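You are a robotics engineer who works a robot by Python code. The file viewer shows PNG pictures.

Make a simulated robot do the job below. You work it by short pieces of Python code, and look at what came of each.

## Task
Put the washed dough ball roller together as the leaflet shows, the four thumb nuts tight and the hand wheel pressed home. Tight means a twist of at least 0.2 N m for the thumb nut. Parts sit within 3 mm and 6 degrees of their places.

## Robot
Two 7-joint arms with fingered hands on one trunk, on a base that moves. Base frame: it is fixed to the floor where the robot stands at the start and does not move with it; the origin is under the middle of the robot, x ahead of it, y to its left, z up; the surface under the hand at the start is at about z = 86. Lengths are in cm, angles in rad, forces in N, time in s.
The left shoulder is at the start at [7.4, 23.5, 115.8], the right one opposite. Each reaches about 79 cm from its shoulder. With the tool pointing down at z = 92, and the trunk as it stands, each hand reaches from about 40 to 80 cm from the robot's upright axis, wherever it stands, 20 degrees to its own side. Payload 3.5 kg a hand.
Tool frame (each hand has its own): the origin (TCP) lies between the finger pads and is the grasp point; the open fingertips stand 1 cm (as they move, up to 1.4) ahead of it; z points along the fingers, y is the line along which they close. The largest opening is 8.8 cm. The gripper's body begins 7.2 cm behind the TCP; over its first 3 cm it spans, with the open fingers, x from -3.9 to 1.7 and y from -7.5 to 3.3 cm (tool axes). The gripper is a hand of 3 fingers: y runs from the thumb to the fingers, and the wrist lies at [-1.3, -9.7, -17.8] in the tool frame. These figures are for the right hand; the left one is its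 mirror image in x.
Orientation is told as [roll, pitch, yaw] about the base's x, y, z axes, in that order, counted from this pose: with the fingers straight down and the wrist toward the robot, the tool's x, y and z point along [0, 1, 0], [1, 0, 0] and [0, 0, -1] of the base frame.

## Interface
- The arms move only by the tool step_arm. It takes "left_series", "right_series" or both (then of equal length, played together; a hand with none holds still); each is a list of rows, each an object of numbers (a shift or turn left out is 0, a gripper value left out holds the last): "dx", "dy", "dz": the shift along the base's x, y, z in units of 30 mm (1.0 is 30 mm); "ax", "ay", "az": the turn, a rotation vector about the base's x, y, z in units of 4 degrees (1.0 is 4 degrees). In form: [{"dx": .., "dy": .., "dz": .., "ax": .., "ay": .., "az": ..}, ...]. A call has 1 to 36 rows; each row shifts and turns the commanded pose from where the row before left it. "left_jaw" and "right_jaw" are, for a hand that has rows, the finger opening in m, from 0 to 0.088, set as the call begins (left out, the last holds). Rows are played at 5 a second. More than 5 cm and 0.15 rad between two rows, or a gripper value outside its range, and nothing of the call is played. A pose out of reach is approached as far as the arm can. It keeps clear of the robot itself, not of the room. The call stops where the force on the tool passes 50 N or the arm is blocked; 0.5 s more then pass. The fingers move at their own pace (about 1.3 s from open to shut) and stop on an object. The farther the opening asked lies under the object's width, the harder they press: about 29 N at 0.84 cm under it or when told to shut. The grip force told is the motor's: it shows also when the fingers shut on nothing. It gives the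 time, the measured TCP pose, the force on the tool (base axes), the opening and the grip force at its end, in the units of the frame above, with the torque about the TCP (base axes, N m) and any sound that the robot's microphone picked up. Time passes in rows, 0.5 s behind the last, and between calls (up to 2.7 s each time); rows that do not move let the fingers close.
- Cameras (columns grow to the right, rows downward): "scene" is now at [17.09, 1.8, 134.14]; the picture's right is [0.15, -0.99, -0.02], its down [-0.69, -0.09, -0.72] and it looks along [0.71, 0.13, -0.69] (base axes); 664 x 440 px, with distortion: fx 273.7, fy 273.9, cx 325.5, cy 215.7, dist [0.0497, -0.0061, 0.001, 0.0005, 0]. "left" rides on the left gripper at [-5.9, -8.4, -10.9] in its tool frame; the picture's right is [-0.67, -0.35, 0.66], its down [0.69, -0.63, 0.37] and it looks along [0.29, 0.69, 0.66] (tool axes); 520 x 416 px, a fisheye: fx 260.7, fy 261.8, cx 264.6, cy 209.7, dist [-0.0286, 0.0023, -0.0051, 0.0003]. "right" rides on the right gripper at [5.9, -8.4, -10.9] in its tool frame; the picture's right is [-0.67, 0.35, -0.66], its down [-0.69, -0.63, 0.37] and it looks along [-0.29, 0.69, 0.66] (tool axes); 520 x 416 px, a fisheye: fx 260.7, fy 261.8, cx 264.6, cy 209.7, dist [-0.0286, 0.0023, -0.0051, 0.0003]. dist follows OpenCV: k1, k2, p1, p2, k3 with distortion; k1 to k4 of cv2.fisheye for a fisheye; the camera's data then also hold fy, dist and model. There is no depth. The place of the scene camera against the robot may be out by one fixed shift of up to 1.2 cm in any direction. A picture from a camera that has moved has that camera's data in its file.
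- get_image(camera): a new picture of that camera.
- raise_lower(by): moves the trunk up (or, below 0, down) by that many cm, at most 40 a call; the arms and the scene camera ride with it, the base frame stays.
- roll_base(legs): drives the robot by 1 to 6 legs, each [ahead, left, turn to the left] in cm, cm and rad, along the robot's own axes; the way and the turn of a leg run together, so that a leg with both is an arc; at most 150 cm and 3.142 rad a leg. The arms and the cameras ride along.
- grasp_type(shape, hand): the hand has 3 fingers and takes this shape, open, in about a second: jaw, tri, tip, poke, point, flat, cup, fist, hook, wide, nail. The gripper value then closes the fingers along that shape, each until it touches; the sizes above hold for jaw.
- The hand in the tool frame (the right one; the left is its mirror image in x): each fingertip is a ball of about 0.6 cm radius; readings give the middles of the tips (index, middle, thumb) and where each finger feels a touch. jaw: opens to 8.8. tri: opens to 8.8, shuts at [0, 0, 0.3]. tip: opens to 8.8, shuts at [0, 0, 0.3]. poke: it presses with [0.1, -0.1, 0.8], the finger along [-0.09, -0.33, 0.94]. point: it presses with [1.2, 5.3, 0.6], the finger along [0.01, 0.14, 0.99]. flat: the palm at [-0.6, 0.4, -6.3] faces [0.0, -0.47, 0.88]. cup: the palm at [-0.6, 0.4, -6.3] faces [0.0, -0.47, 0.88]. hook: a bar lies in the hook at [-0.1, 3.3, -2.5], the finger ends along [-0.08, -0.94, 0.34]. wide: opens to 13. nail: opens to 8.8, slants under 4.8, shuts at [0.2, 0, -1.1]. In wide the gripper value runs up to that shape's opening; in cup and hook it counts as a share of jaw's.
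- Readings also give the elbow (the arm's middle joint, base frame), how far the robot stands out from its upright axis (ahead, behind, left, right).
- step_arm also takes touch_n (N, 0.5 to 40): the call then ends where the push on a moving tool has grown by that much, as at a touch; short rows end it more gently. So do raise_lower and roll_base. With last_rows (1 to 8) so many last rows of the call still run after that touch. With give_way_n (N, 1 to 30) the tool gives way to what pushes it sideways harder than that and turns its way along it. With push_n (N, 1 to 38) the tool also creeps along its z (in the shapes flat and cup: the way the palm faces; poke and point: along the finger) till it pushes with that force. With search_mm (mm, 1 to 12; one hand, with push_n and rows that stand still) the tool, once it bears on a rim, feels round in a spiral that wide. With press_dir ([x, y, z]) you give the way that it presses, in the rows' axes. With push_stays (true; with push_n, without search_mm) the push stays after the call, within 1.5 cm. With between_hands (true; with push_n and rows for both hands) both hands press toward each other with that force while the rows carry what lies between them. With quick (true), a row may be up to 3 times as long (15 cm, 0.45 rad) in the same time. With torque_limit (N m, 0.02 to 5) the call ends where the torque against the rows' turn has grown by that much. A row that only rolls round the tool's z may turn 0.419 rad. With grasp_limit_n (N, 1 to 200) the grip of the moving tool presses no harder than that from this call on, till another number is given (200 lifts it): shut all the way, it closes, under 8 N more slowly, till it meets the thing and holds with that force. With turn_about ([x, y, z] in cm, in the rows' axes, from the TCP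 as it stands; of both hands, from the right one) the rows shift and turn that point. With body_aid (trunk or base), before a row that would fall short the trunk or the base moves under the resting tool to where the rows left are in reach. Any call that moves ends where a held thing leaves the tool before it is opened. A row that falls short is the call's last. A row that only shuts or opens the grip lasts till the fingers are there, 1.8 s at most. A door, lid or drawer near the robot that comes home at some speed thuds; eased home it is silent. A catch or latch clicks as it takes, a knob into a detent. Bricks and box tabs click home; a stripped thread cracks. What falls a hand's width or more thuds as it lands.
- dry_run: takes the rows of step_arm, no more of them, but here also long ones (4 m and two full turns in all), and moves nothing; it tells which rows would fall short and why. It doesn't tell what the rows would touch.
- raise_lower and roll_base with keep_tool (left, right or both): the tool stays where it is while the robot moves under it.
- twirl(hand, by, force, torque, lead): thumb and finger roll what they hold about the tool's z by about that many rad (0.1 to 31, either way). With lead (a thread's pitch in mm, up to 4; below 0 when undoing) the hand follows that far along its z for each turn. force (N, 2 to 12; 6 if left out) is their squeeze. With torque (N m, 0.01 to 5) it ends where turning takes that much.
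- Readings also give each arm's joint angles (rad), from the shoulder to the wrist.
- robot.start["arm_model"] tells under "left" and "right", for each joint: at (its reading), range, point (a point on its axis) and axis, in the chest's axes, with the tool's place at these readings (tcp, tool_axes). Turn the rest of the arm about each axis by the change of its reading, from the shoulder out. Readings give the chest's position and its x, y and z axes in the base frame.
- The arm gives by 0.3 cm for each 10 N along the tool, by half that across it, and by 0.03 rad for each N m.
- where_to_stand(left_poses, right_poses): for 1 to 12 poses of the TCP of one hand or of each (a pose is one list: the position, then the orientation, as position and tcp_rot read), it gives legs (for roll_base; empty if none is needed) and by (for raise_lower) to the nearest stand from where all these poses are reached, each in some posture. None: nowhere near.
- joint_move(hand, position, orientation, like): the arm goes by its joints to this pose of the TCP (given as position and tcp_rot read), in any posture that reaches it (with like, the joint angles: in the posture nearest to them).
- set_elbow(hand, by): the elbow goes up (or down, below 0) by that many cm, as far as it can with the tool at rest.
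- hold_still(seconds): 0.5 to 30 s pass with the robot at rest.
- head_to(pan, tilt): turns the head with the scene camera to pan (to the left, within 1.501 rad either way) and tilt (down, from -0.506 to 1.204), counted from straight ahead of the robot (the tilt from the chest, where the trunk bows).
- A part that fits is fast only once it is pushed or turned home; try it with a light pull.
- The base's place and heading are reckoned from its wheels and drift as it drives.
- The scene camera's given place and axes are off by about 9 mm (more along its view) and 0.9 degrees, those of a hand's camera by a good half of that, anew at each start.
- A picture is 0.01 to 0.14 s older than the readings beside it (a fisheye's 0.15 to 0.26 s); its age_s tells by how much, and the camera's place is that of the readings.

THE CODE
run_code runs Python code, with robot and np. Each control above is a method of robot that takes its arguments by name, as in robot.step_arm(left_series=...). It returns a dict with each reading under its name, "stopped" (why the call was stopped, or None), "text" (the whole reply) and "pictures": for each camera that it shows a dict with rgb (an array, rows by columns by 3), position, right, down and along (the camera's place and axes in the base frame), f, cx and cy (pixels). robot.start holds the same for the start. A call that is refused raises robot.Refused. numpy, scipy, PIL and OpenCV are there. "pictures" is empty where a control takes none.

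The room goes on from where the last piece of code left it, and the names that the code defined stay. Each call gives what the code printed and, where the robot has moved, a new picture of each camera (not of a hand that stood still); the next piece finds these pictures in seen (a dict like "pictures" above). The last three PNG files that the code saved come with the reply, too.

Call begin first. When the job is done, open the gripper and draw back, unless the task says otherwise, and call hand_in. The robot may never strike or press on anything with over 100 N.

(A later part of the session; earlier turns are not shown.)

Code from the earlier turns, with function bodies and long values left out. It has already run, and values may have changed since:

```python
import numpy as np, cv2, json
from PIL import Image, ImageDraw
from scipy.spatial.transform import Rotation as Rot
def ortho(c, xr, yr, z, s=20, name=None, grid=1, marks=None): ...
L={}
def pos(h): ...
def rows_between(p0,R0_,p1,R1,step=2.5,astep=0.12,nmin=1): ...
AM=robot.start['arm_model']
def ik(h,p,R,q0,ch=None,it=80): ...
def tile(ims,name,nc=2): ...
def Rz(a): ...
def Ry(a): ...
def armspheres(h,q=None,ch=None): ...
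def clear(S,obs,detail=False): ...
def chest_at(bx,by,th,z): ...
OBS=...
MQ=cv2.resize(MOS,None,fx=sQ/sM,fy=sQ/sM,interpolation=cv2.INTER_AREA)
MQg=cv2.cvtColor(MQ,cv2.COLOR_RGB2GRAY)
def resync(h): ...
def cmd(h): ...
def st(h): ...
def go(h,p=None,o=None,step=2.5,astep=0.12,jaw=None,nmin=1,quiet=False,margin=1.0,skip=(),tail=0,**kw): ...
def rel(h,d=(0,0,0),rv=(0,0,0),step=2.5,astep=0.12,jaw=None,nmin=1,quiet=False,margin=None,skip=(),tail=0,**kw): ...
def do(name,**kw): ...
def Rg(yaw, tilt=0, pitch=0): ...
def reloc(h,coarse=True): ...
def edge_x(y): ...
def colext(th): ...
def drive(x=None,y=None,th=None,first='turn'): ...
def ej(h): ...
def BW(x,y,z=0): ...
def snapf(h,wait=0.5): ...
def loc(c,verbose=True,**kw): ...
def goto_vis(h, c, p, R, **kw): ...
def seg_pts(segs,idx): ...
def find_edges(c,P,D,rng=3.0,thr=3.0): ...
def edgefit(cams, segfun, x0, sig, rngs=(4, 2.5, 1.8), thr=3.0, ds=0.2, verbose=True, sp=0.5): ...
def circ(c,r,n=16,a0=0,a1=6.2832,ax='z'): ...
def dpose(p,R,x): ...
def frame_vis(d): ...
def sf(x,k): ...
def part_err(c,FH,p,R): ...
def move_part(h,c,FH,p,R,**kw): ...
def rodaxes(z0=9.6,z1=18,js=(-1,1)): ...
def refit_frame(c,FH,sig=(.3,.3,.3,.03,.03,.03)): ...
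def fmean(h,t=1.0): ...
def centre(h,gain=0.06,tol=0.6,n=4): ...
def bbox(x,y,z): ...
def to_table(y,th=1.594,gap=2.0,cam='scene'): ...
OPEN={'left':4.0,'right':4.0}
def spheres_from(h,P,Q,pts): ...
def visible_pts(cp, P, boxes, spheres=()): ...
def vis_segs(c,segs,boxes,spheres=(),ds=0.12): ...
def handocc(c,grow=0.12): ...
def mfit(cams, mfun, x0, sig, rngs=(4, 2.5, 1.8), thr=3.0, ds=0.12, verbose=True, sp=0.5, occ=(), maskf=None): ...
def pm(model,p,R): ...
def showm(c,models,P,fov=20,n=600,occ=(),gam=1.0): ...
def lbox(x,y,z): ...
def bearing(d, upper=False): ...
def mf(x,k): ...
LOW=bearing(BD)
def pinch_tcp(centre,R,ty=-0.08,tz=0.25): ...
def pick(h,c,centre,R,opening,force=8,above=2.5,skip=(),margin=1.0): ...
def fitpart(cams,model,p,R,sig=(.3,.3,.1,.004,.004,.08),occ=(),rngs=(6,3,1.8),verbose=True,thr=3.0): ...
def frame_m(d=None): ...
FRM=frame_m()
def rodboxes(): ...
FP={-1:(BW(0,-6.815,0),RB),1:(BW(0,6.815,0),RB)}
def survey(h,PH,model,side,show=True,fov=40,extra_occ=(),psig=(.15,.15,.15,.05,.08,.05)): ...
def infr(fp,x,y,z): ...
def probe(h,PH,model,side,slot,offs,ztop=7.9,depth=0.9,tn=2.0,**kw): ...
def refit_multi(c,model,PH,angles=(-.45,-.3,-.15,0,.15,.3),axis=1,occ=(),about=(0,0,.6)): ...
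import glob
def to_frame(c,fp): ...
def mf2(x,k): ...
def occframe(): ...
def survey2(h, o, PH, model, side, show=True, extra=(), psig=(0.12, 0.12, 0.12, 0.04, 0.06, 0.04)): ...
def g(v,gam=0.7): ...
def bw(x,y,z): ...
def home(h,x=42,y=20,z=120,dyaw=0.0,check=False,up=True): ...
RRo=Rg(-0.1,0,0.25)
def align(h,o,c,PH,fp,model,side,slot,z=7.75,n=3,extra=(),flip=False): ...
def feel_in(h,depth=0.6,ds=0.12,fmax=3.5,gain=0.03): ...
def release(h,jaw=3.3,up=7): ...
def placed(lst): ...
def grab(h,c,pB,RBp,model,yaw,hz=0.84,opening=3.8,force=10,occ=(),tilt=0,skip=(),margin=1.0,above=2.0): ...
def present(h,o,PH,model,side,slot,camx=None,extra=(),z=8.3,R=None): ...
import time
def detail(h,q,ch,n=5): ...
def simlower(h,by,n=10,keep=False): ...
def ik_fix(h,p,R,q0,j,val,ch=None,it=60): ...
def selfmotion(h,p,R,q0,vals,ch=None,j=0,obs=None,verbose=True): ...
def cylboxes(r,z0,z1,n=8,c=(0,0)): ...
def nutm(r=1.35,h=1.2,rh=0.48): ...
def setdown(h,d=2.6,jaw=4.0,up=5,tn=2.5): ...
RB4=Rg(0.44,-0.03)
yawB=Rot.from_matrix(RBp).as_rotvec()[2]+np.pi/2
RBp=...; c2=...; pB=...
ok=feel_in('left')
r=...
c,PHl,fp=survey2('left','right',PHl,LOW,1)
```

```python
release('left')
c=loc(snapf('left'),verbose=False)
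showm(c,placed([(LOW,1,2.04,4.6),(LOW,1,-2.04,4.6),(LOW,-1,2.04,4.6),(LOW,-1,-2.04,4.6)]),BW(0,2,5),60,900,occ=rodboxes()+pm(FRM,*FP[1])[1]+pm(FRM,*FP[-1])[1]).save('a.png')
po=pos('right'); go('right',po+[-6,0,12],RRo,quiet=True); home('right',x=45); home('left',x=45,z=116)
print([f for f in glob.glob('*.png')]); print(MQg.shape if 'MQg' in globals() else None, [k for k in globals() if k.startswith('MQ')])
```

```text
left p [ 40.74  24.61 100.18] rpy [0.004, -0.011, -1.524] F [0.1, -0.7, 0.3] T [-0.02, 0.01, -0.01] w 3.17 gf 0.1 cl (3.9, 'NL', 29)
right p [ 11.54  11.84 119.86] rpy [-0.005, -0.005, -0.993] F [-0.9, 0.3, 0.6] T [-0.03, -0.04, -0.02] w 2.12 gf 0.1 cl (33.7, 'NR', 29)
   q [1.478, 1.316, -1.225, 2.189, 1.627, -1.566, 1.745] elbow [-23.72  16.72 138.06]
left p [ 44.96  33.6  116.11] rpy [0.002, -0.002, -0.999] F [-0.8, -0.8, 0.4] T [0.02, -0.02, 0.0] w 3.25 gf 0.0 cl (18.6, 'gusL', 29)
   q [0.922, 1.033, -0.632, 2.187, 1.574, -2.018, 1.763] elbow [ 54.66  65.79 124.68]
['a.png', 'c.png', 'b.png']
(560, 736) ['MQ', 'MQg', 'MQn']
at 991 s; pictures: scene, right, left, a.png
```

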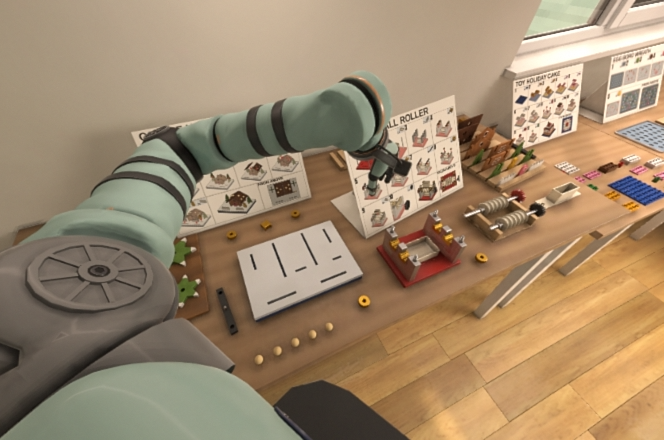

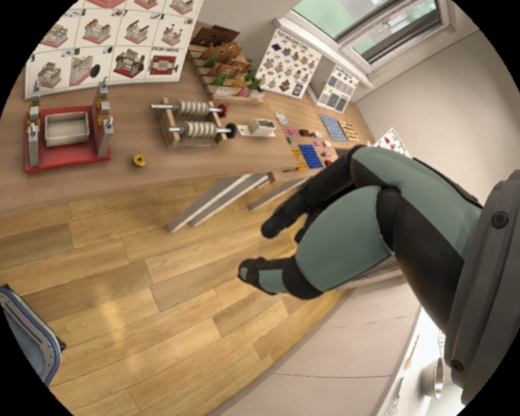

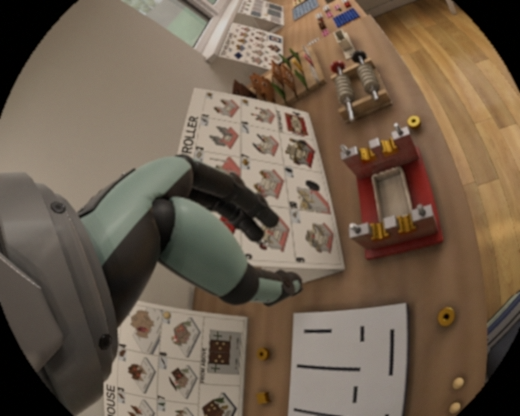

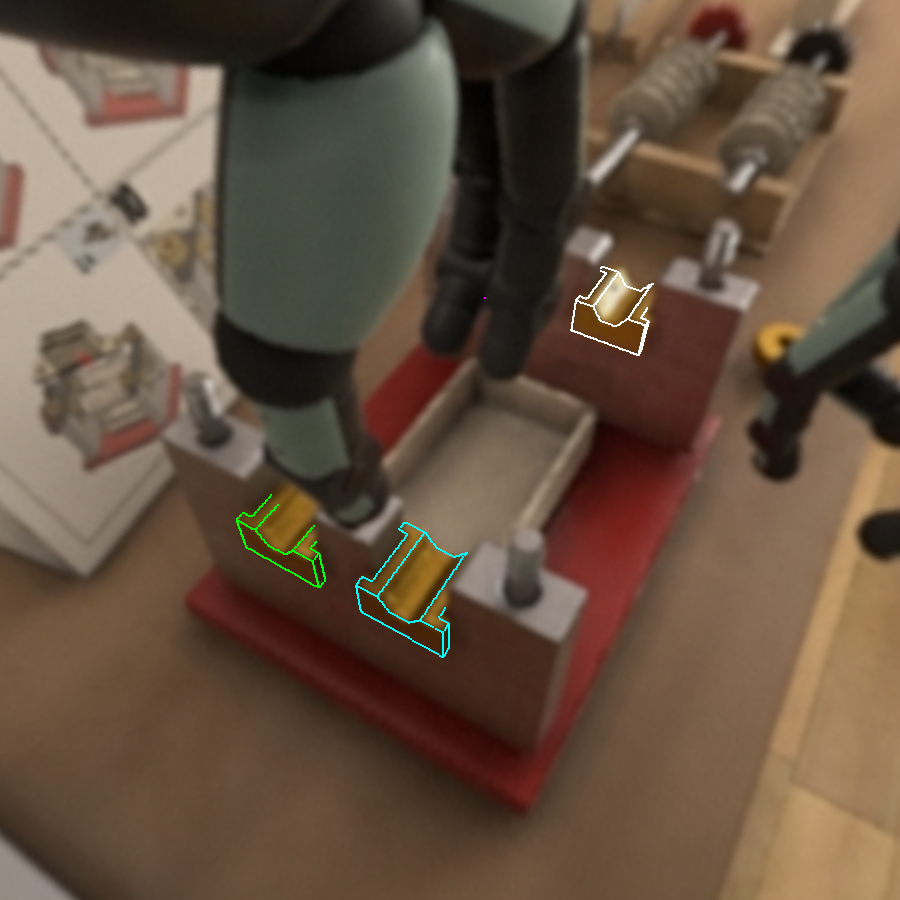

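```python
drive(-6,0,0.0); do('head_to',pan=0.0,tilt=0.8); reloc('right')
do('grasp_type',shape='tri',hand='right')
R_=Rg(0.3,0,-0.1)
go('right',(49,-17,104),R_); ej('right')
c1=loc(snapf('right'))
ortho(c1,(37,56),(-28,1),89.7,s=40,name='a.png',grid=1)
Image.fromarray(MQ).resize((1472,1120),Image.BICUBIC).save('b.png')
```

```text
base [-5.66 -0.08  0.01] gap 20.7 None
reloc right n 256 rms 0.08 [ 0.54  1.07 -0.06] [0.03 0.04 0.7 ]
W [-0.5002, 0.6969, -0.0238] base [-5.3   0.55  0.02]
right p [ 49.03 -16.96 103.91] rpy [0.003, 0.098, 0.298] F [1.1, -0.6, -0.4] T [0.02, 0.04, -0.02] w 8.66 gf 0.1 cl (11.7, 'rollers', 29)
   q [1.189, 0.981, -1.265, 1.663, 1.377, -1.148, 1.103] elbow [ 22.53 -41.81 128.08]
locate n 157 rms 0.10 dp [-0.03  0.01 -0.07] dr(deg) [ 0.04 -0.04  0.02]
at 1004 s; pictures: scene, right, left, a.png, b.png
```

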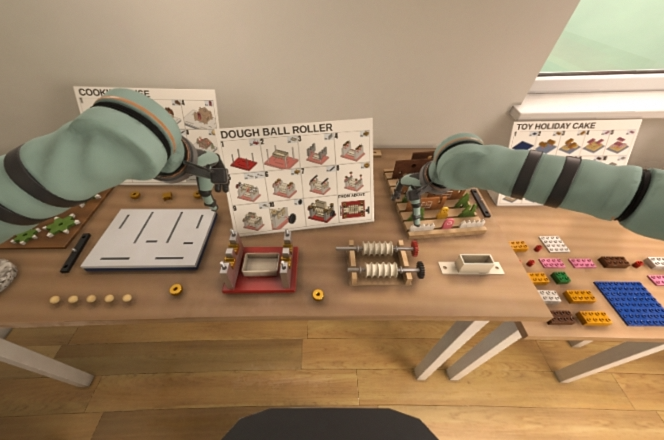

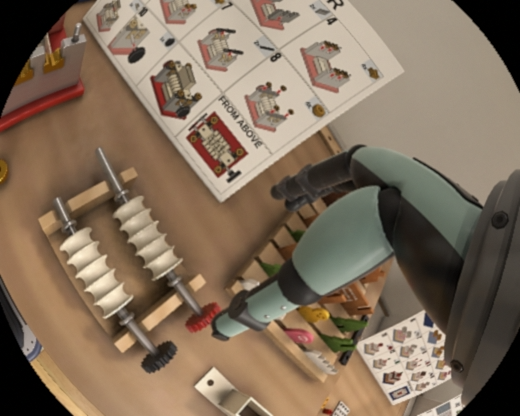

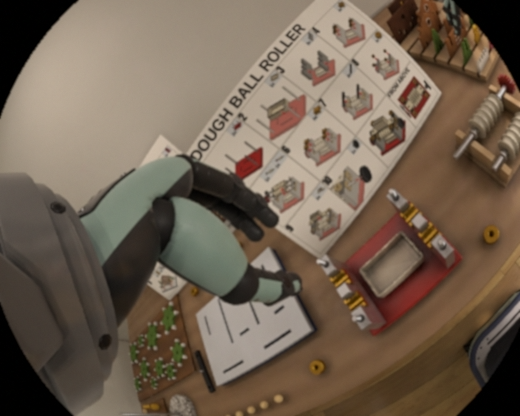

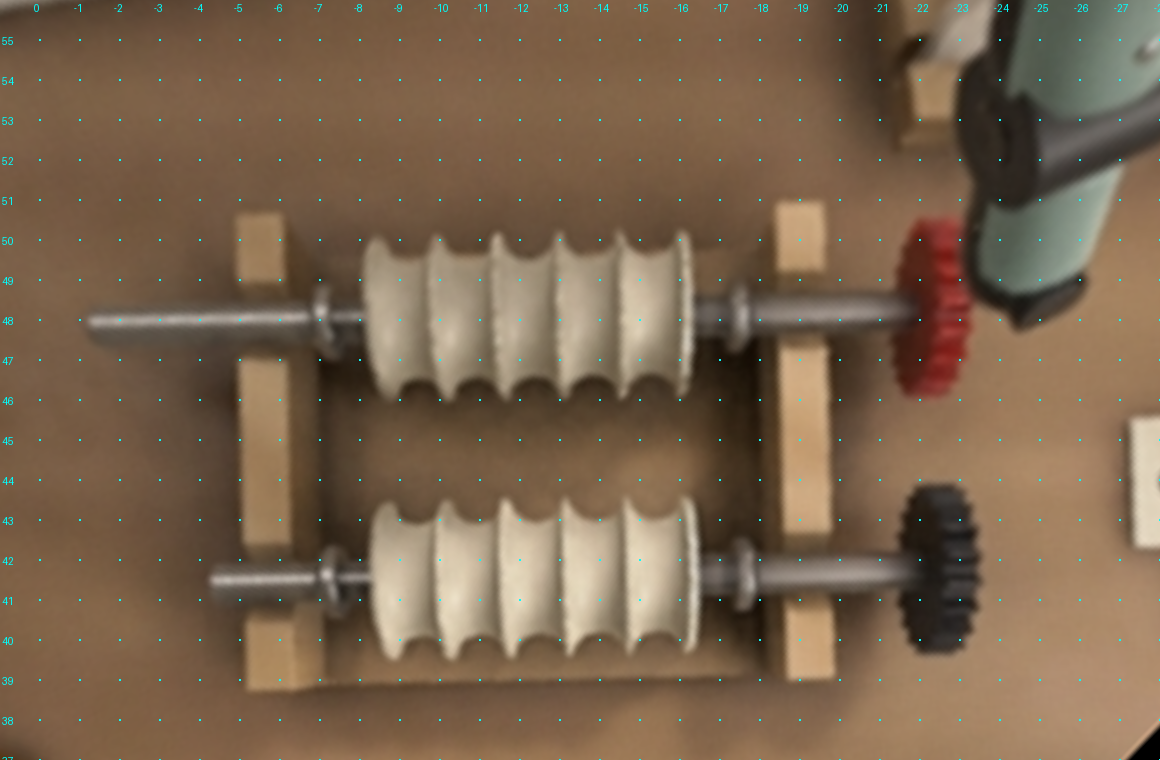

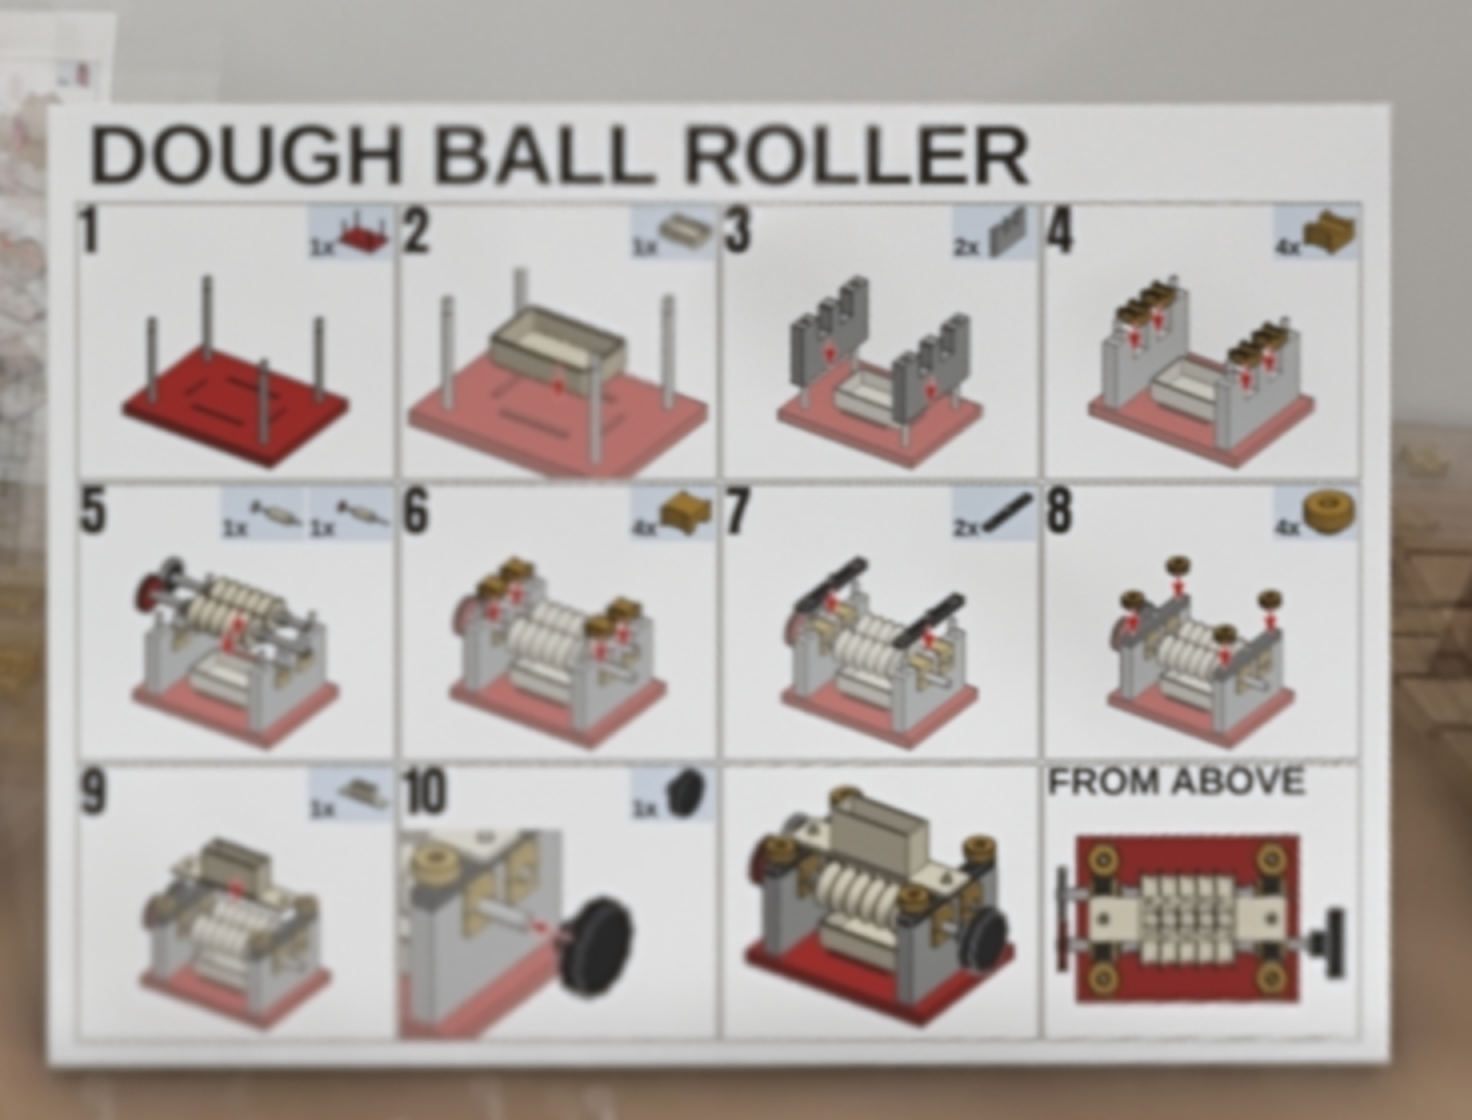

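```python
go('right',(59,-19,105),Rg(0.3,0,-0.35),jaw=5.5); OPEN['right']=5.5; c2=loc(snapf('right'))
go('right',(42,-18,99),Rg(0.2,0,0.1)); c3=loc(snapf('right'))
def cylboxes_y(r,y0,y1,n=8):
    return [(np.array([0,(y0+y1)/2,0]),Ry(np.pi*i/n),np.array([r*np.cos(np.pi/2/n),abs(y1-y0)/2,r*np.sin(np.pi/2/n)])) for i in range(n)]
def silh(cp,r,y0,y1):
    d=np.hypot(cp[0],cp[2]); a=np.arctan2(cp[2],cp[0]); b=np.arccos(r/d)
    return [[(r*np.cos(a+s*b),y,r*np.sin(a+s*b)) for y in(y0,y1)] for s in(-1,1)]
RD=dict(rs=0.55,R=1.93,rg=1.5,pitch=1.54,hl=4.0,yc=5.15,rc=0.85,tc=0.2,yg=10.0,tg=0.45,Rg=2.0)
def rollerm(cp,tip,d=RD):
    # axis along local y, gear at +y, free end at -tip ; cp camera in the local frame
    rs=d['rs']; sg=[]
    for y0,y1 in((-tip,-d['yc']-d['tc']),(d['yc']+d['tc'],d['yg']-d['tg']),(-d['yc']+d['tc'],-d['hl']),(d['hl'],d['yc']-d['tc'])): sg+=silh(cp,rs,y0,y1)
    sg+=[circ((0,s*d['hl'],0),d['R'],24,ax='y') for s in(-1,1)]
    sg+=[circ((0,(i-2.5)*d['pitch'],0),d['R'],24,ax='y') for i in range(1,5)]
    sg+=[circ((0,s*d['yc']+t*d['tc'],0),d['rc'],16,ax='y') for s in(-1,1) for t in(-1,1)]
    sg+=[circ((0,-tip,0),rs,12,ax='y')]
    for i in range(5): sg+=silh(cp,d['rg'],(i-2)*d['pitch']-.15,(i-2)*d['pitch']+.15)
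    bx=cylboxes_y(rs-.02,-tip,d['yg'],4)+cylboxes_y(d['rg']-.03,-d['hl'],d['hl'],6)+cylboxes_y(d['Rg'],d['yg']-d['tg'],d['yg']+d['tg'],4)
    for i in range(6): y=(i-2.5)*d['pitch']; bx+=cylboxes_y(d['R']-.03,y-.1,y+.1,6)
    for s in(-1,1): bx+=cylboxes_y(d['rc']-.02,s*d['yc']-d['tc'],s*d['yc']+d['tc'],4)
    return sg,bx
def rollerW(c,p,R,tip,d=RD): return pm(rollerm(R.T@(c['position']-p),tip,d),p,R)
tile([ortho(k,(37,54),(-26,1),89.7,s=26,grid=1) for k in(c1,c2,c3)],'a.png')
```

```text
right p [ 59.2  -18.76 104.73] rpy [0.005, 0.348, 0.304] F [-0.4, -0.2, -0.2] T [-0.01, 0.0, 0.01] w 5.48 gf 0.1 cl (9.2, 'leaf', 23)
locate n 124 rms 0.10 dp [-0.16 -0.19 -0.03] dr(deg) [ 0.02  0.07 -0.09]
right p [ 41.97 -17.93  98.99] rpy [-0.001, -0.099, 0.202] F [0.0, 0.1, 0.3] T [0.01, 0.0, 0.0] w 5.63 gf 0.1 cl (6.9, 'rollers', 30)
locate n 145 rms 0.10 dp [ 0.01  0.02 -0.07] dr(deg) [-0.02  0.01 -0.1 ]
at 1009 s; pictures: scene, right, a.png
```

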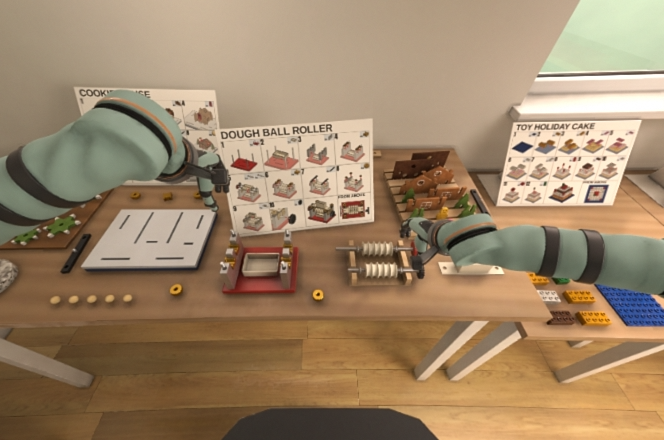

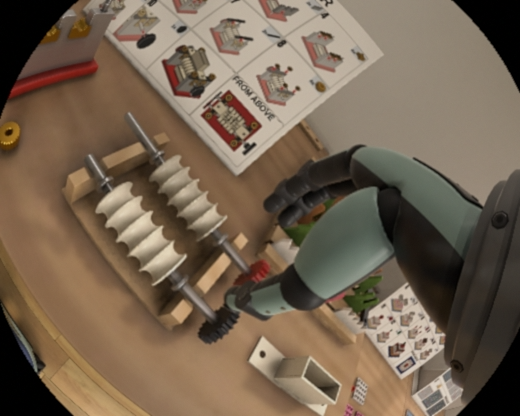

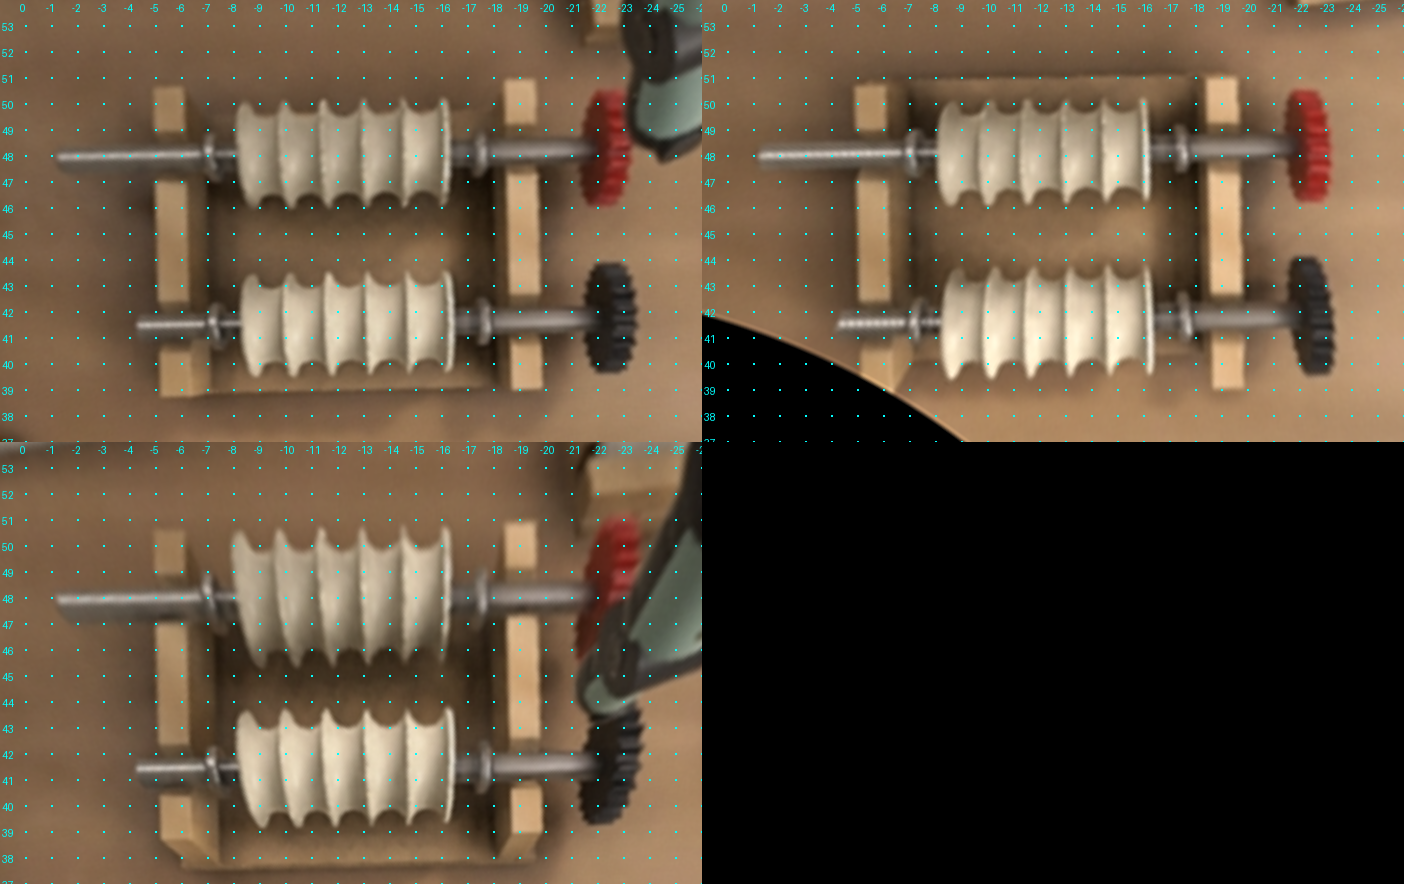

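```python
keys=['rs','R','rg','pitch','hl','yc','rc','tc']
Rr=Rz(np.pi+0.024); P0={'red':np.array([48.15,-12.3,89.6]),'blk':np.array([41.6,-12.4,89.6])}; TIP={'red':11.05,'blk':8.1}
cams=[c1,c2,c3]
def mfr(x,k):
    d=dict(RD); d.update({kk:RD[kk]+v for kk,v in zip(keys,x[14:])})
    a=rollerW(cams[k],*dpose(P0['red'],Rr,x[:6]),TIP['red']+x[12],d); b=rollerW(cams[k],*dpose(P0['blk'],Rr,x[6:12]),TIP['blk']+x[13],d)
    return a[0]+b[0],a[1]+b[1]
t=time.time()
x=mfit(cams,mfr,np.zeros(22),[.3,.3,.3,.005,.001,.03]*2+[.2,.2]+[.05,.1,.1,.03,.1,.1,.1,.05],rngs=(3,2,1.5),ds=0.25)
print(time.time()-t)
RD2=dict(RD); RD2.update({kk:RD[kk]+v for kk,v in zip(keys,x[14:])}); print(RD2)
RP0={'red':dpose(P0['red'],Rr,x[:6]),'blk':dpose(P0['blk'],Rr,x[6:12])}; TIP={'red':TIP['red']+x[12],'blk':TIP['blk']+x[13]}; print(RP0,TIP)
tile([showm(cams[k],[mfr(np.r_[x[:12],0,0,x[14:]],k)],(45,-12,89.6),55,700) for k in(0,2)],'a.png')
```

```text
mfit n 1619 of 1846 med|r| 0.32 x [0.005, -0.061, -0.175, 0.004, 0.0, 0.012, 0.049, -0.007, -0.203, 0.003, 0.0, 0.014, -0.05, 0.01, -0.163, 0.052, -0.076, -0.05, -0.102, 0.021, -0.05, 0.002]
23.66859006881714
{'rs': np.float64(0.38684482339453574), 'R': np.float64(1.982017061907972), 'rg': np.float64(1.4242983811805832), 'pitch': np.float64(1.4898329600469633), 'hl': np.float64(3.8984622743122768), 'yc': np.float64(5.171134049718823), 'rc': np.float64(0.7996348845062965), 'tc': np.float64(0.20227701898220765), 'yg': 10.0, 'tg': 0.45, 'Rg': 2.0}
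{'red': (array([ 48.14, -12.24,  89.43]), array([[-1.  ,  0.04, -0.  ],
       [-0.04, -1.  ,  0.  ],
       [ 0.  ,  0.  ,  1.  ]])), 'blk': (array([ 41.55, -12.39,  89.4 ]), array([[-1.  ,  0.04, -0.  ],
       [-0.04, -1.  ,  0.  ],
       [ 0.  ,  0.  ,  1.  ]]))} {'red': np.float64(10.999610570005913), 'blk': np.float64(8.10971886476963)}
at 1009 s; pictures: a.png
```

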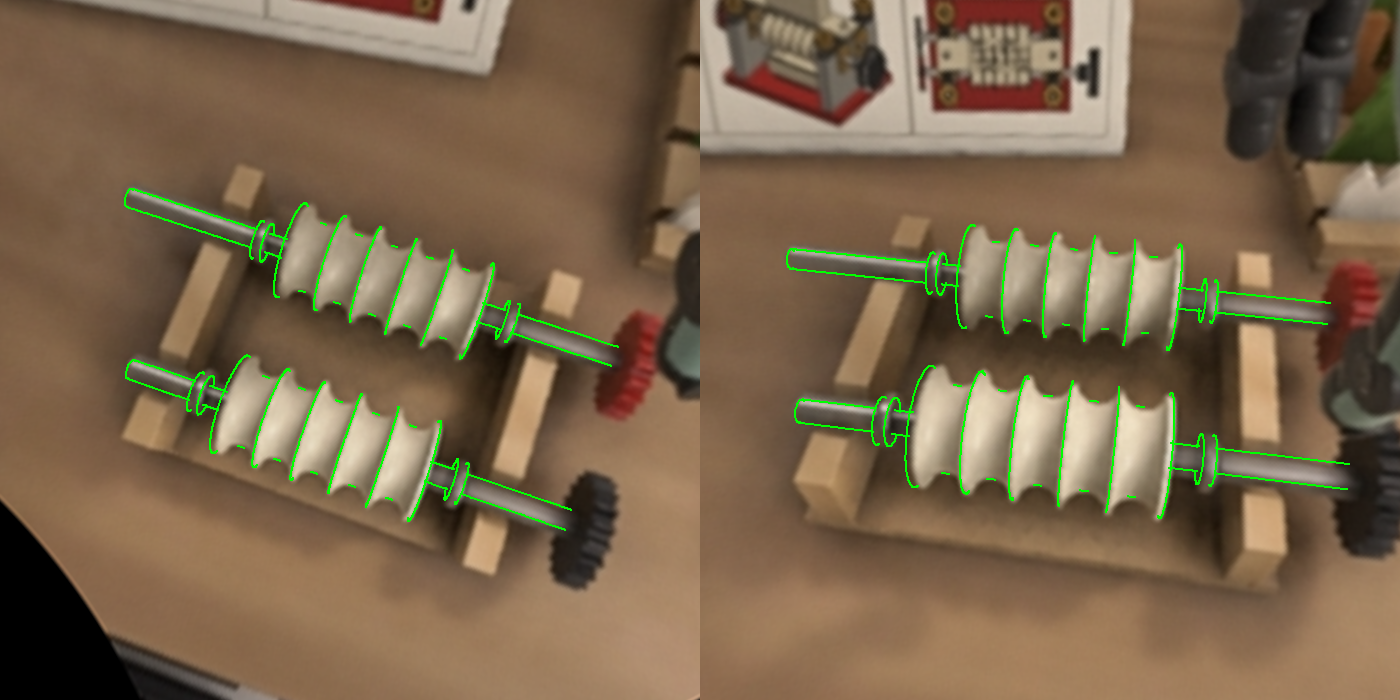

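```python
RD.update(R=1.97,rg=1.45,pitch=1.52,hl=3.95,yc=5.17,rc=0.82)
def waycheck(h,q,way,ch,obs):
    rg=np.array(AM[h]['range']); worst=(99,); em=0; lim=9; qs=[np.array(q)]; q6=9
    for (p0,Q0),(p1,Q1) in zip(way[:-1],way[1:]):
        p=np.array(p0,float); Q=Q0
        for x in rows_between(p,Q0,p1,Q1,3.0,0.15):
            p=p+3*np.array([x['dx'],x['dy'],x['dz']]); Q=Rot.from_rotvec(np.radians(4)*np.array([x['ax'],x['ay'],x['az']])).as_matrix()@Q
            q,e=ik(h,p,Q,q,ch,15); em=max(em,e); lim=min(lim,np.minimum(q-rg[:,0],rg[:,1]-q).min()); q6=min(q6,abs(q[5]))
            worst=min(worst,clear(armspheres(h,q,ch),obs),key=lambda c:c[0])
        qs.append(q)
    return round(em,3),round(float(lim),2),round(float(q6),2),worst,qs
obsR={k:v for k,v in OBS.items() if k not in('rollers',)}
q0=np.array(L['right_joint angles']); pr=np.array([48.1,-12.3,89.6]); pt=BW(-2,0,6.1)
for b,z in (((-5,0,0),130),((0,-10,0.6),130),((0,-20,1.0),130),((5,-30,1.3),130),((-5,-10,0.6),134),((5,-20,1.4),134)):
    ch=chest_at(*b,z); print(b,z)
    q,e=ik('right',pr+[0,0,12],Rg(0.3),q0,ch)
    for sg in(1,-1):
        way=[(pr+[0,0,12],Rg(0.3)),(pr,Rg(0)),(pr+[0,0,14],Rg(0)),((44,-4,105),Rg(sg*1.57)),((42,10,105),Rg(sg*3.1)),(pt+[0,0,8],Rg(sg*3.1,0,-.7)),(pt,Rg(sg*3.1,0,-.7))]
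        r=waycheck('right',q,way,ch,obsR); print('  ',sg,r[:4],r[4][1],r[4][-1])
```

```text
(-5, 0, 0) 130
   1 (np.float64(0.285), 0.03, 0.93, (4.0, 'fR', 27)) [ 1.01  0.64 -1.38  1.45  0.82 -1.16  1.68] [ 1.45 -0.37 -1.57  0.4   1.94 -1.38 -1.65]
   -1 (np.float64(1.266), 0.03, 0.02, (-2.0, 'fR', 27)) [ 1.01  0.64 -1.38  1.45  0.82 -1.16  1.68] [ 1.54  0.2  -2.12  1.31  2.83  0.02  2.97]
(0, -10, 0.6) 130
   1 (np.float64(0.0), 0.15, 0.8, (3.9, 'fL', 23)) [ 0.67  1.09 -1.29  2.05  0.82 -1.68  2.45] [ 1.34  0.16 -1.5   0.97  1.83 -1.49 -0.97]
   -1 (np.float64(1.212), 0.03, 0.0, (-2.3, 'fR', 27)) [ 0.67  1.09 -1.29  2.05  0.82 -1.68  2.45] [ 1.56  0.39 -2.31  1.77  2.83  0.96  2.97]
(0, -20, 1.0) 130
   1 (np.float64(0.0), 0.04, 0.68, (3.9, 'fL', 23)) [ 0.55  1.24 -1.26  2.14  0.96 -1.85  2.85] [ 1.28  0.42 -1.46  0.95  1.86 -1.48 -0.86]
   -1 (np.float64(1.219), 0.03, 0.04, (-1.8, 'fR', 27)) [ 0.55  1.24 -1.26  2.14  0.96 -1.85  2.85] [ 1.27  0.91 -1.97  1.79  2.83  0.68  2.97]
(5, -30, 1.3) 130
   1 (np.float64(0.034), 0.03, 1.69, (3.9, 'fL', 23)) [-0.15  0.59 -0.29  2.15  0.74 -2.36  2.52] [ 1.01  0.35 -0.69  0.79  1.39 -1.85 -0.77]
   -1 (np.float64(0.773), 0.03, 0.82, (-2.1, 'fR', 23)) [-0.15  0.59 -0.29  2.15  0.74 -2.36  2.52] [ 1.69 -0.37  2.54  1.51 -0.66 -0.82  2.97]
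(-5, -10, 0.6) 134
   1 (np.float64(0.001), 0.13, 0.64, (3.9, 'fL', 23)) [ 0.65  1.02 -1.28  1.77  0.72 -1.43  2.27] [ 1.3  -0.   -1.57  0.48  1.92 -1.36 -1.36]
   -1 (np.float64(1.231), 0.03, 0.07, (-1.9, 'fR', 27)) [ 0.65  1.02 -1.28  1.77  0.72 -1.43  2.27] [ 1.31  0.61 -2.05  1.49  2.83  0.35  2.97]
(5, -20, 1.4) 134
   1 (np.float64(0.786), 0.03, 0.16, (6.2, 'NR', 29)) [-0.53  0.92 -0.41  2.25  0.58 -1.99  2.75] [-1.12  2.54  0.52  1.98  1.94 -0.33 -0.94]
   -1 (np.float64(0.475), 0.03, 1.0, (-0.4, 'fR', 23)) [-0.53  0.92 -0.41  2.25  0.58 -1.99  2.75] [ 1.61 -0.37  2.54  1.78 -0.56 -1.    2.97]
at 1009 s; pictures: none, as the robot has not moved
```

```python
home('right',x=45,z=114)
drive(1,-11,0.6); do('head_to',pan=-0.35,tilt=0.8); reloc('right')
go('right',(41.6,-13.5,98),Rg(0.027),jaw=5.2); OPEN['right']=5.2; ej('right')
pb=np.array([41.55,-13.9,89.6]); ptb=BW(2.03,1.5,6.1)
r=waycheck('right',L['right_joint angles'],[cmd('right'),(pb,Rg(0.027)),(pb+[0,0,15],Rg(0.027)),((44,-2,105),Rg(1.57)),((45,15,105),Rg(3.166)),(ptb+[0,0,8],Rg(3.166)),(ptb,Rg(3.166))],None,obsR); print(r[:4]); print(np.array(r[4]))
c=loc(snapf('right'))
def fitroller(cams,p,R,tip,sig=(.2,.2,.1,.004,.001,.01),occ=(),rngs=(3,2,1.5),verbose=True):
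    def m(x,k):
        pp,RR=dpose(p,R,x); sg,bx=rollerW(cams[k],pp,RR,tip); return sg[8:],bx
    x=mfit(cams,m,np.zeros(6),sig,rngs=rngs,ds=0.2,occ=occ,verbose=verbose); return dpose(p,R,x)
pK,RK=fitroller([c],np.array([41.55,-12.4,89.45]),Rz(np.pi+0.027),8.1); print(pK,Rot.from_matrix(RK@Rz(np.pi)).as_rotvec())
showm(c,[rollerW(c,pK,RK,8.1)],pK,60,900).save('a.png')
```

```text
right p [ 40.3  -18.45 114.  ] rpy [0.005, 0.0, 0.018] F [0.4, -0.5, -0.3] T [-0.02, -0.02, 0.03] w 5.63 gf 0.0 cl (22.0, 'rollers', 29)
   q [1.325, 1.26, -1.225, 2.21, 1.447, -1.539, 1.805] elbow [ 18.48 -46.2  134.49]
base [  0.87 -11.49   0.59] gap 10.2 None
reloc right n 195 rms 0.09 [-0.03  0.36 -0.04] [-0.1  -0.07  0.4 ]
W [-0.5553, 0.7882, -0.0168] base [  0.88 -11.35   0.6 ]
right p [ 41.36 -13.17  98.08] rpy [-0.006, -0.002, 0.03] F [-0.4, -0.2, 0.4] T [0.01, 0.02, -0.01] w 5.23 gf 0.3 cl (6.0, 'rollers', 29)
   q [0.958, 1.164, -1.525, 2.461, 1.152, -2.084, 2.901] elbow [ 45.34 -38.4  124.99]
(np.float64(0.389), 0.03, 1.89, (0.0, 'fR', 29))
[[ 0.96  1.16 -1.52  2.46  1.15 -2.08  2.9 ]
 [ 0.81  1.06 -1.62  2.24  0.84 -1.89  2.83]
 [ 0.05 -0.35 -0.    2.48  0.15 -2.3   0.94]
 [ 0.38  0.08  0.12  2.08  1.65 -2.54  0.42]
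 [ 1.43 -0.01  0.13  0.18  1.57 -2.47 -1.24]
 [ 1.42 -0.02  0.28  0.1   1.13 -2.13 -1.47]
 [ 1.11 -0.09  0.28  0.5   1.07 -2.25 -1.38]]
locate n 130 rms 0.09 dp [ 0.07 -0.01 -0.07] dr(deg) [ 0.   -0.04  0.01]
mfit n 280 of 324 med|r| 0.48 x [-0.109, 0.057, -0.164, -0.0, 0.0, -0.006]
[ 41.66 -12.45  89.29] [0.   0.   0.02]
at 1019 s; pictures: scene, right, left, a.png
```

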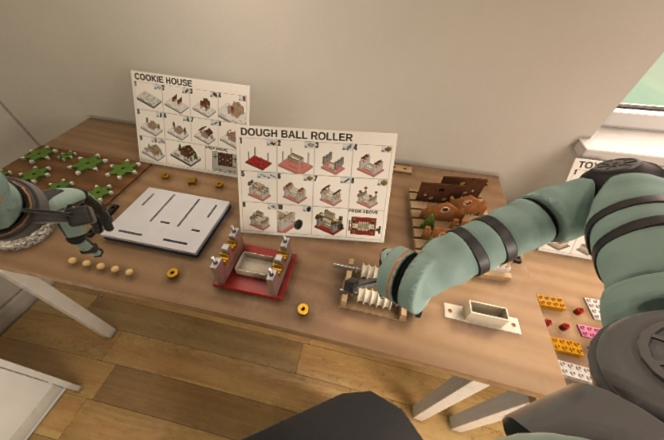

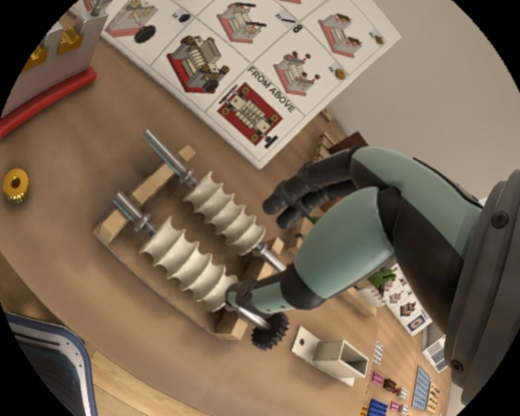

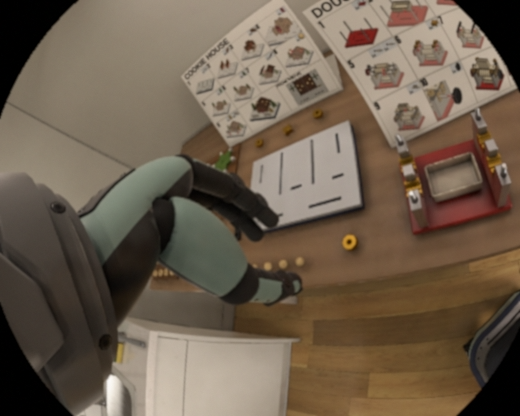

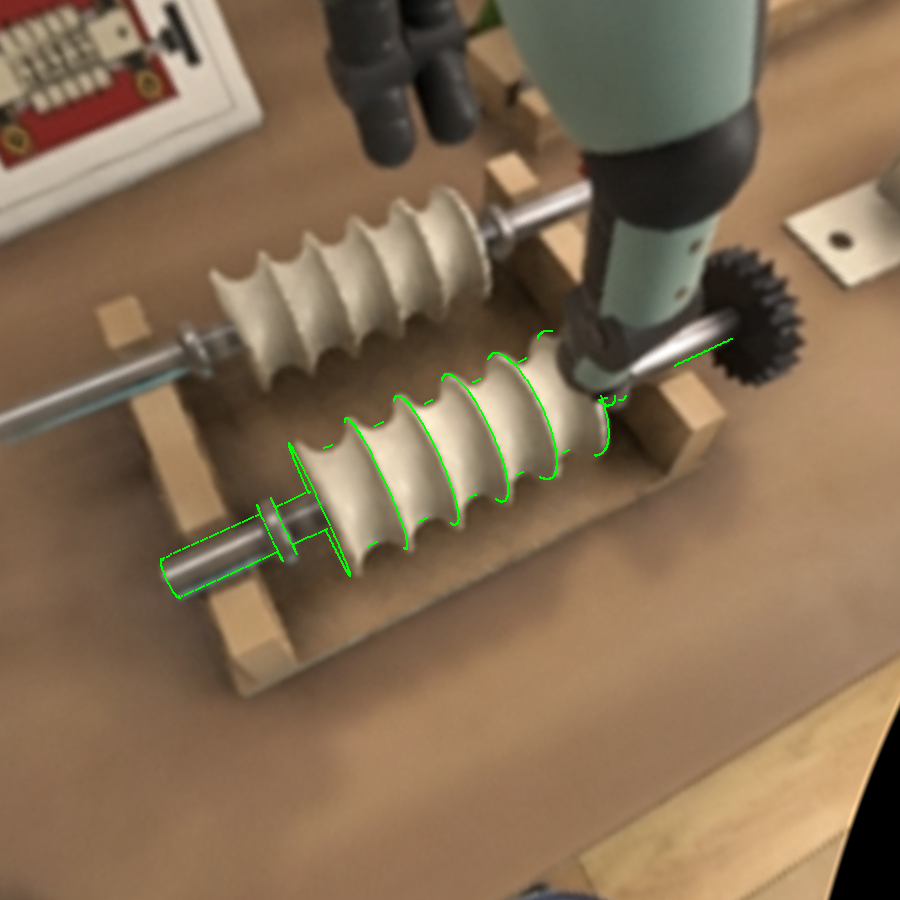

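```python
rg=np.array(AM['right']['range'])
def mar(q): return round(float(np.minimum(q-rg[:,0],rg[:,1]-q).min()),2)
qp=np.array([1.34,0.16,-1.5,0.97,1.83,-1.49,-0.97])
for b,z in (((5,-10,0.8),130),((6,-15,1.0),130),((8,-20,1.2),130),((5,-15,1.2),126),((9,-20,1.4),130),((9,-15,1.2),134)):
    ch=chest_at(*b,z); print(b,z,'gap %.1f'%(edge_x(b[1])-b[0]-colext(b[2])))
    for nm,p,R in(('blk',ptb,Rg(3.166)),('blkup',ptb+[0,0,10],Rg(3.166)),('red',BW(-2,0,6.1),Rg(3.166,0,-.7)),('redup',BW(-2,0,16),Rg(3.166,0,-.7))):
        q,e=ik('right',p,R,qp,ch); print('   ',nm,'%.3f'%e,q,mar(q),clear(armspheres('right',q,ch),OBS))
for b in((-5,-8,0.3),(-5,-10,0.5),(-3,-8,0.3)):
    ch=chest_at(*b,130)
    for p in (pb,pb+[0,0,15]):
        q,e=ik('right',p,Rg(0.027),q0,ch); print(b,'%.3f'%e,q,mar(q))
```

```text
(5, -10, 0.8) 130 gap 5.6
    blk 0.001 [ 1.2   0.29 -1.23  0.54  2.54 -1.84 -1.43] 0.33 (3.1, 'gusL', 19)
    blkup 0.000 [ 1.32  0.49 -1.23  0.89  2.67 -1.89 -1.17] 0.2 (7.7, 'FL', 30)
    red 0.000 [ 1.32  0.43 -1.57  1.4   1.77 -1.46 -0.66] 0.83 (4.2, 'NL', 22)
    redup 0.000 [ 1.48  0.54 -1.5   1.56  1.98 -1.62 -0.56] 0.88 (6.8, 'NR', 29)
(6, -15, 1.0) 130 gap 4.9
    blk 0.000 [ 1.14  0.48 -1.21  0.7   2.53 -1.72 -1.36] 0.34 (3.1, 'gusL', 19)
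    blkup 0.000 [ 1.26  0.66 -1.21  0.99  2.64 -1.79 -1.13] 0.22 (7.7, 'FL', 30)
    red 0.000 [ 1.29  0.54 -1.56  1.4   1.79 -1.44 -0.59] 0.94 (4.2, 'NL', 22)
    redup 0.000 [ 1.46  0.66 -1.51  1.56  1.99 -1.6  -0.49] 0.87 (6.8, 'NR', 29)
(8, -20, 1.2) 130 gap 3.8
    blk 0.001 [ 1.07  0.66 -1.19  0.84  2.52 -1.6  -1.3 ] 0.34 (3.1, 'gusL', 19)
    blkup 0.000 [ 1.19  0.83 -1.19  1.09  2.62 -1.68 -1.09] 0.24 (7.7, 'FL', 30)
    red 0.001 [ 1.27  0.65 -1.56  1.4   1.81 -1.42 -0.51] 1.0 (4.2, 'NL', 22)
    redup 0.000 [ 1.44  0.77 -1.51  1.56  2.01 -1.58 -0.42] 0.86 (6.8, 'NR', 29)
(5, -15, 1.2) 126 gap 6.7
    blk 0.000 [ 1.05  0.96 -1.21  1.23  2.56 -1.55 -1.23] 0.3 (3.1, 'gusL', 19)
    blkup 0.000 [ 1.2   1.1  -1.2   1.37  2.7  -1.67 -1.05] 0.16 (7.7, 'FL', 30)
    red 0.000 [ 1.32  0.91 -1.57  1.74  1.81 -1.44 -0.41] 0.78 (4.2, 'NL', 22)
    redup 0.001 [ 1.5   1.02 -1.52  1.84  2.06 -1.61 -0.36] 0.67 (6.8, 'NR', 29)
(9, -20, 1.4) 130 gap 4.2
    blk 0.000 [ 0.91  1.02 -1.19  1.23  2.51 -1.37 -1.27] 0.35 (3.1, 'gusL', 19)
    blkup 0.000 [ 1.05  1.18 -1.18  1.42  2.61 -1.47 -1.08] 0.25 (7.7, 'FL', 30)
    red 0.000 [ 1.22  0.92 -1.6   1.65  1.75 -1.35 -0.35] 0.86 (4.2, 'NL', 22)
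    redup 0.001 [ 1.4   1.05 -1.56  1.8   1.97 -1.51 -0.28] 0.71 (6.8, 'NR', 29)
(9, -15, 1.2) 134 gap 2.7
    blk 0.001 [ 0.93  0.77 -1.21  1.08  2.42 -1.43 -1.33] 0.44 (3.1, 'gusL', 19)
    blkup 0.000 [ 1.06  0.94 -1.2   1.34  2.52 -1.5  -1.12] 0.35 (7.7, 'FL', 30)
    red 0.000 [ 1.19  0.69 -1.63  1.55  1.66 -1.32 -0.4 ] 0.93 (4.2, 'NL', 22)
    redup 0.000 [ 1.36  0.83 -1.58  1.75  1.86 -1.48 -0.31] 0.76 (6.8, 'NR', 29)
(-5, -8, 0.3) 0.000 [ 0.75  0.87 -1.28  1.91  0.76 -1.58  2.13] 0.6
(-5, -8, 0.3) 0.000 [ 1.04  1.06 -1.2   2.2   1.25 -1.86  2.25] 0.31
(-5, -10, 0.5) 0.000 [ 0.64  1.02 -1.25  2.04  0.78 -1.68  2.33] 0.47
(-5, -10, 0.5) 0.000 [ 0.93  1.24 -1.15  2.35  1.29 -1.93  2.44] 0.17
(-3, -8, 0.3) 0.000 [ 0.72  0.87 -1.29  1.97  0.76 -1.65  2.18] 0.54
(-3, -8, 0.3) 0.001 [ 1.02  1.05 -1.2   2.27  1.27 -1.93  2.33] 0.24
at 1019 s; pictures: none, as the robot has not moved
```

```python
go('right',(43,-13,106),Rg(0.3),quiet=True)
drive(-5,-8,0.3,first='move'); do('head_to',pan=-0.1,tilt=0.8); reloc('right')
go('right',(41.6,-13.9,94.5),Rg(0.027),step=1.5); ej('right')
c=loc(snapf('right'))
pK,RK=fitroller([c],np.array([41.58,-12.4,89.4]),Rz(np.pi+0.027),8.1,sig=(.2,.2,.03,.002,.001,.004)); print(pK,Rot.from_matrix(RK@Rz(np.pi)).as_rotvec())
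showm(c,[rollerW(c,pK,RK,8.1)],pK,60,900).save('a.png'); print(c['tips'])
```

```text
>> right hand out of reach, approached as far as the arm can: row 3 (row 3: joint 4 at its end (1 is at the shoulder); short by 1.4 cm and 0.052 rad)
base [-4.82 -8.09  0.31] gap 17.5 None
reloc right n 98 rms 0.07 [-0.12 -0.14 -0.04] [ 0.01  0.05 -0.23]
W [-0.6127, 0.7473, -0.0207] base [-4.91 -8.12  0.3 ]
right p [ 41.51 -13.96  94.53] rpy [-0.005, 0.004, 0.024] F [0.4, -0.3, -0.1] T [0.02, 0.0, -0.01] w 5.23 gf 0.1 cl (2.5, 'rollers', 29)
   q [0.342, 0.604, -0.628, 2.039, 0.742, -1.922, 1.714] elbow [ 19.82 -41.   106.54]
locate n 107 rms 0.09 dp [ 0.06  0.07 -0.05] dr(deg) [-0.06 -0.01  0.1 ]
mfit n 238 of 301 med|r| 0.52 x [0.038, 0.113, 0.004, 0.0, 0.0, -0.0]
[ 41.55 -12.51  89.4 ] [-0.   -0.    0.03]
[[ 0.72  3.21  0.27]
 [-0.69  3.27  0.36]
 [ 0.   -3.19  0.31]]
at 1027 s; pictures: scene, right, left, a.png
```

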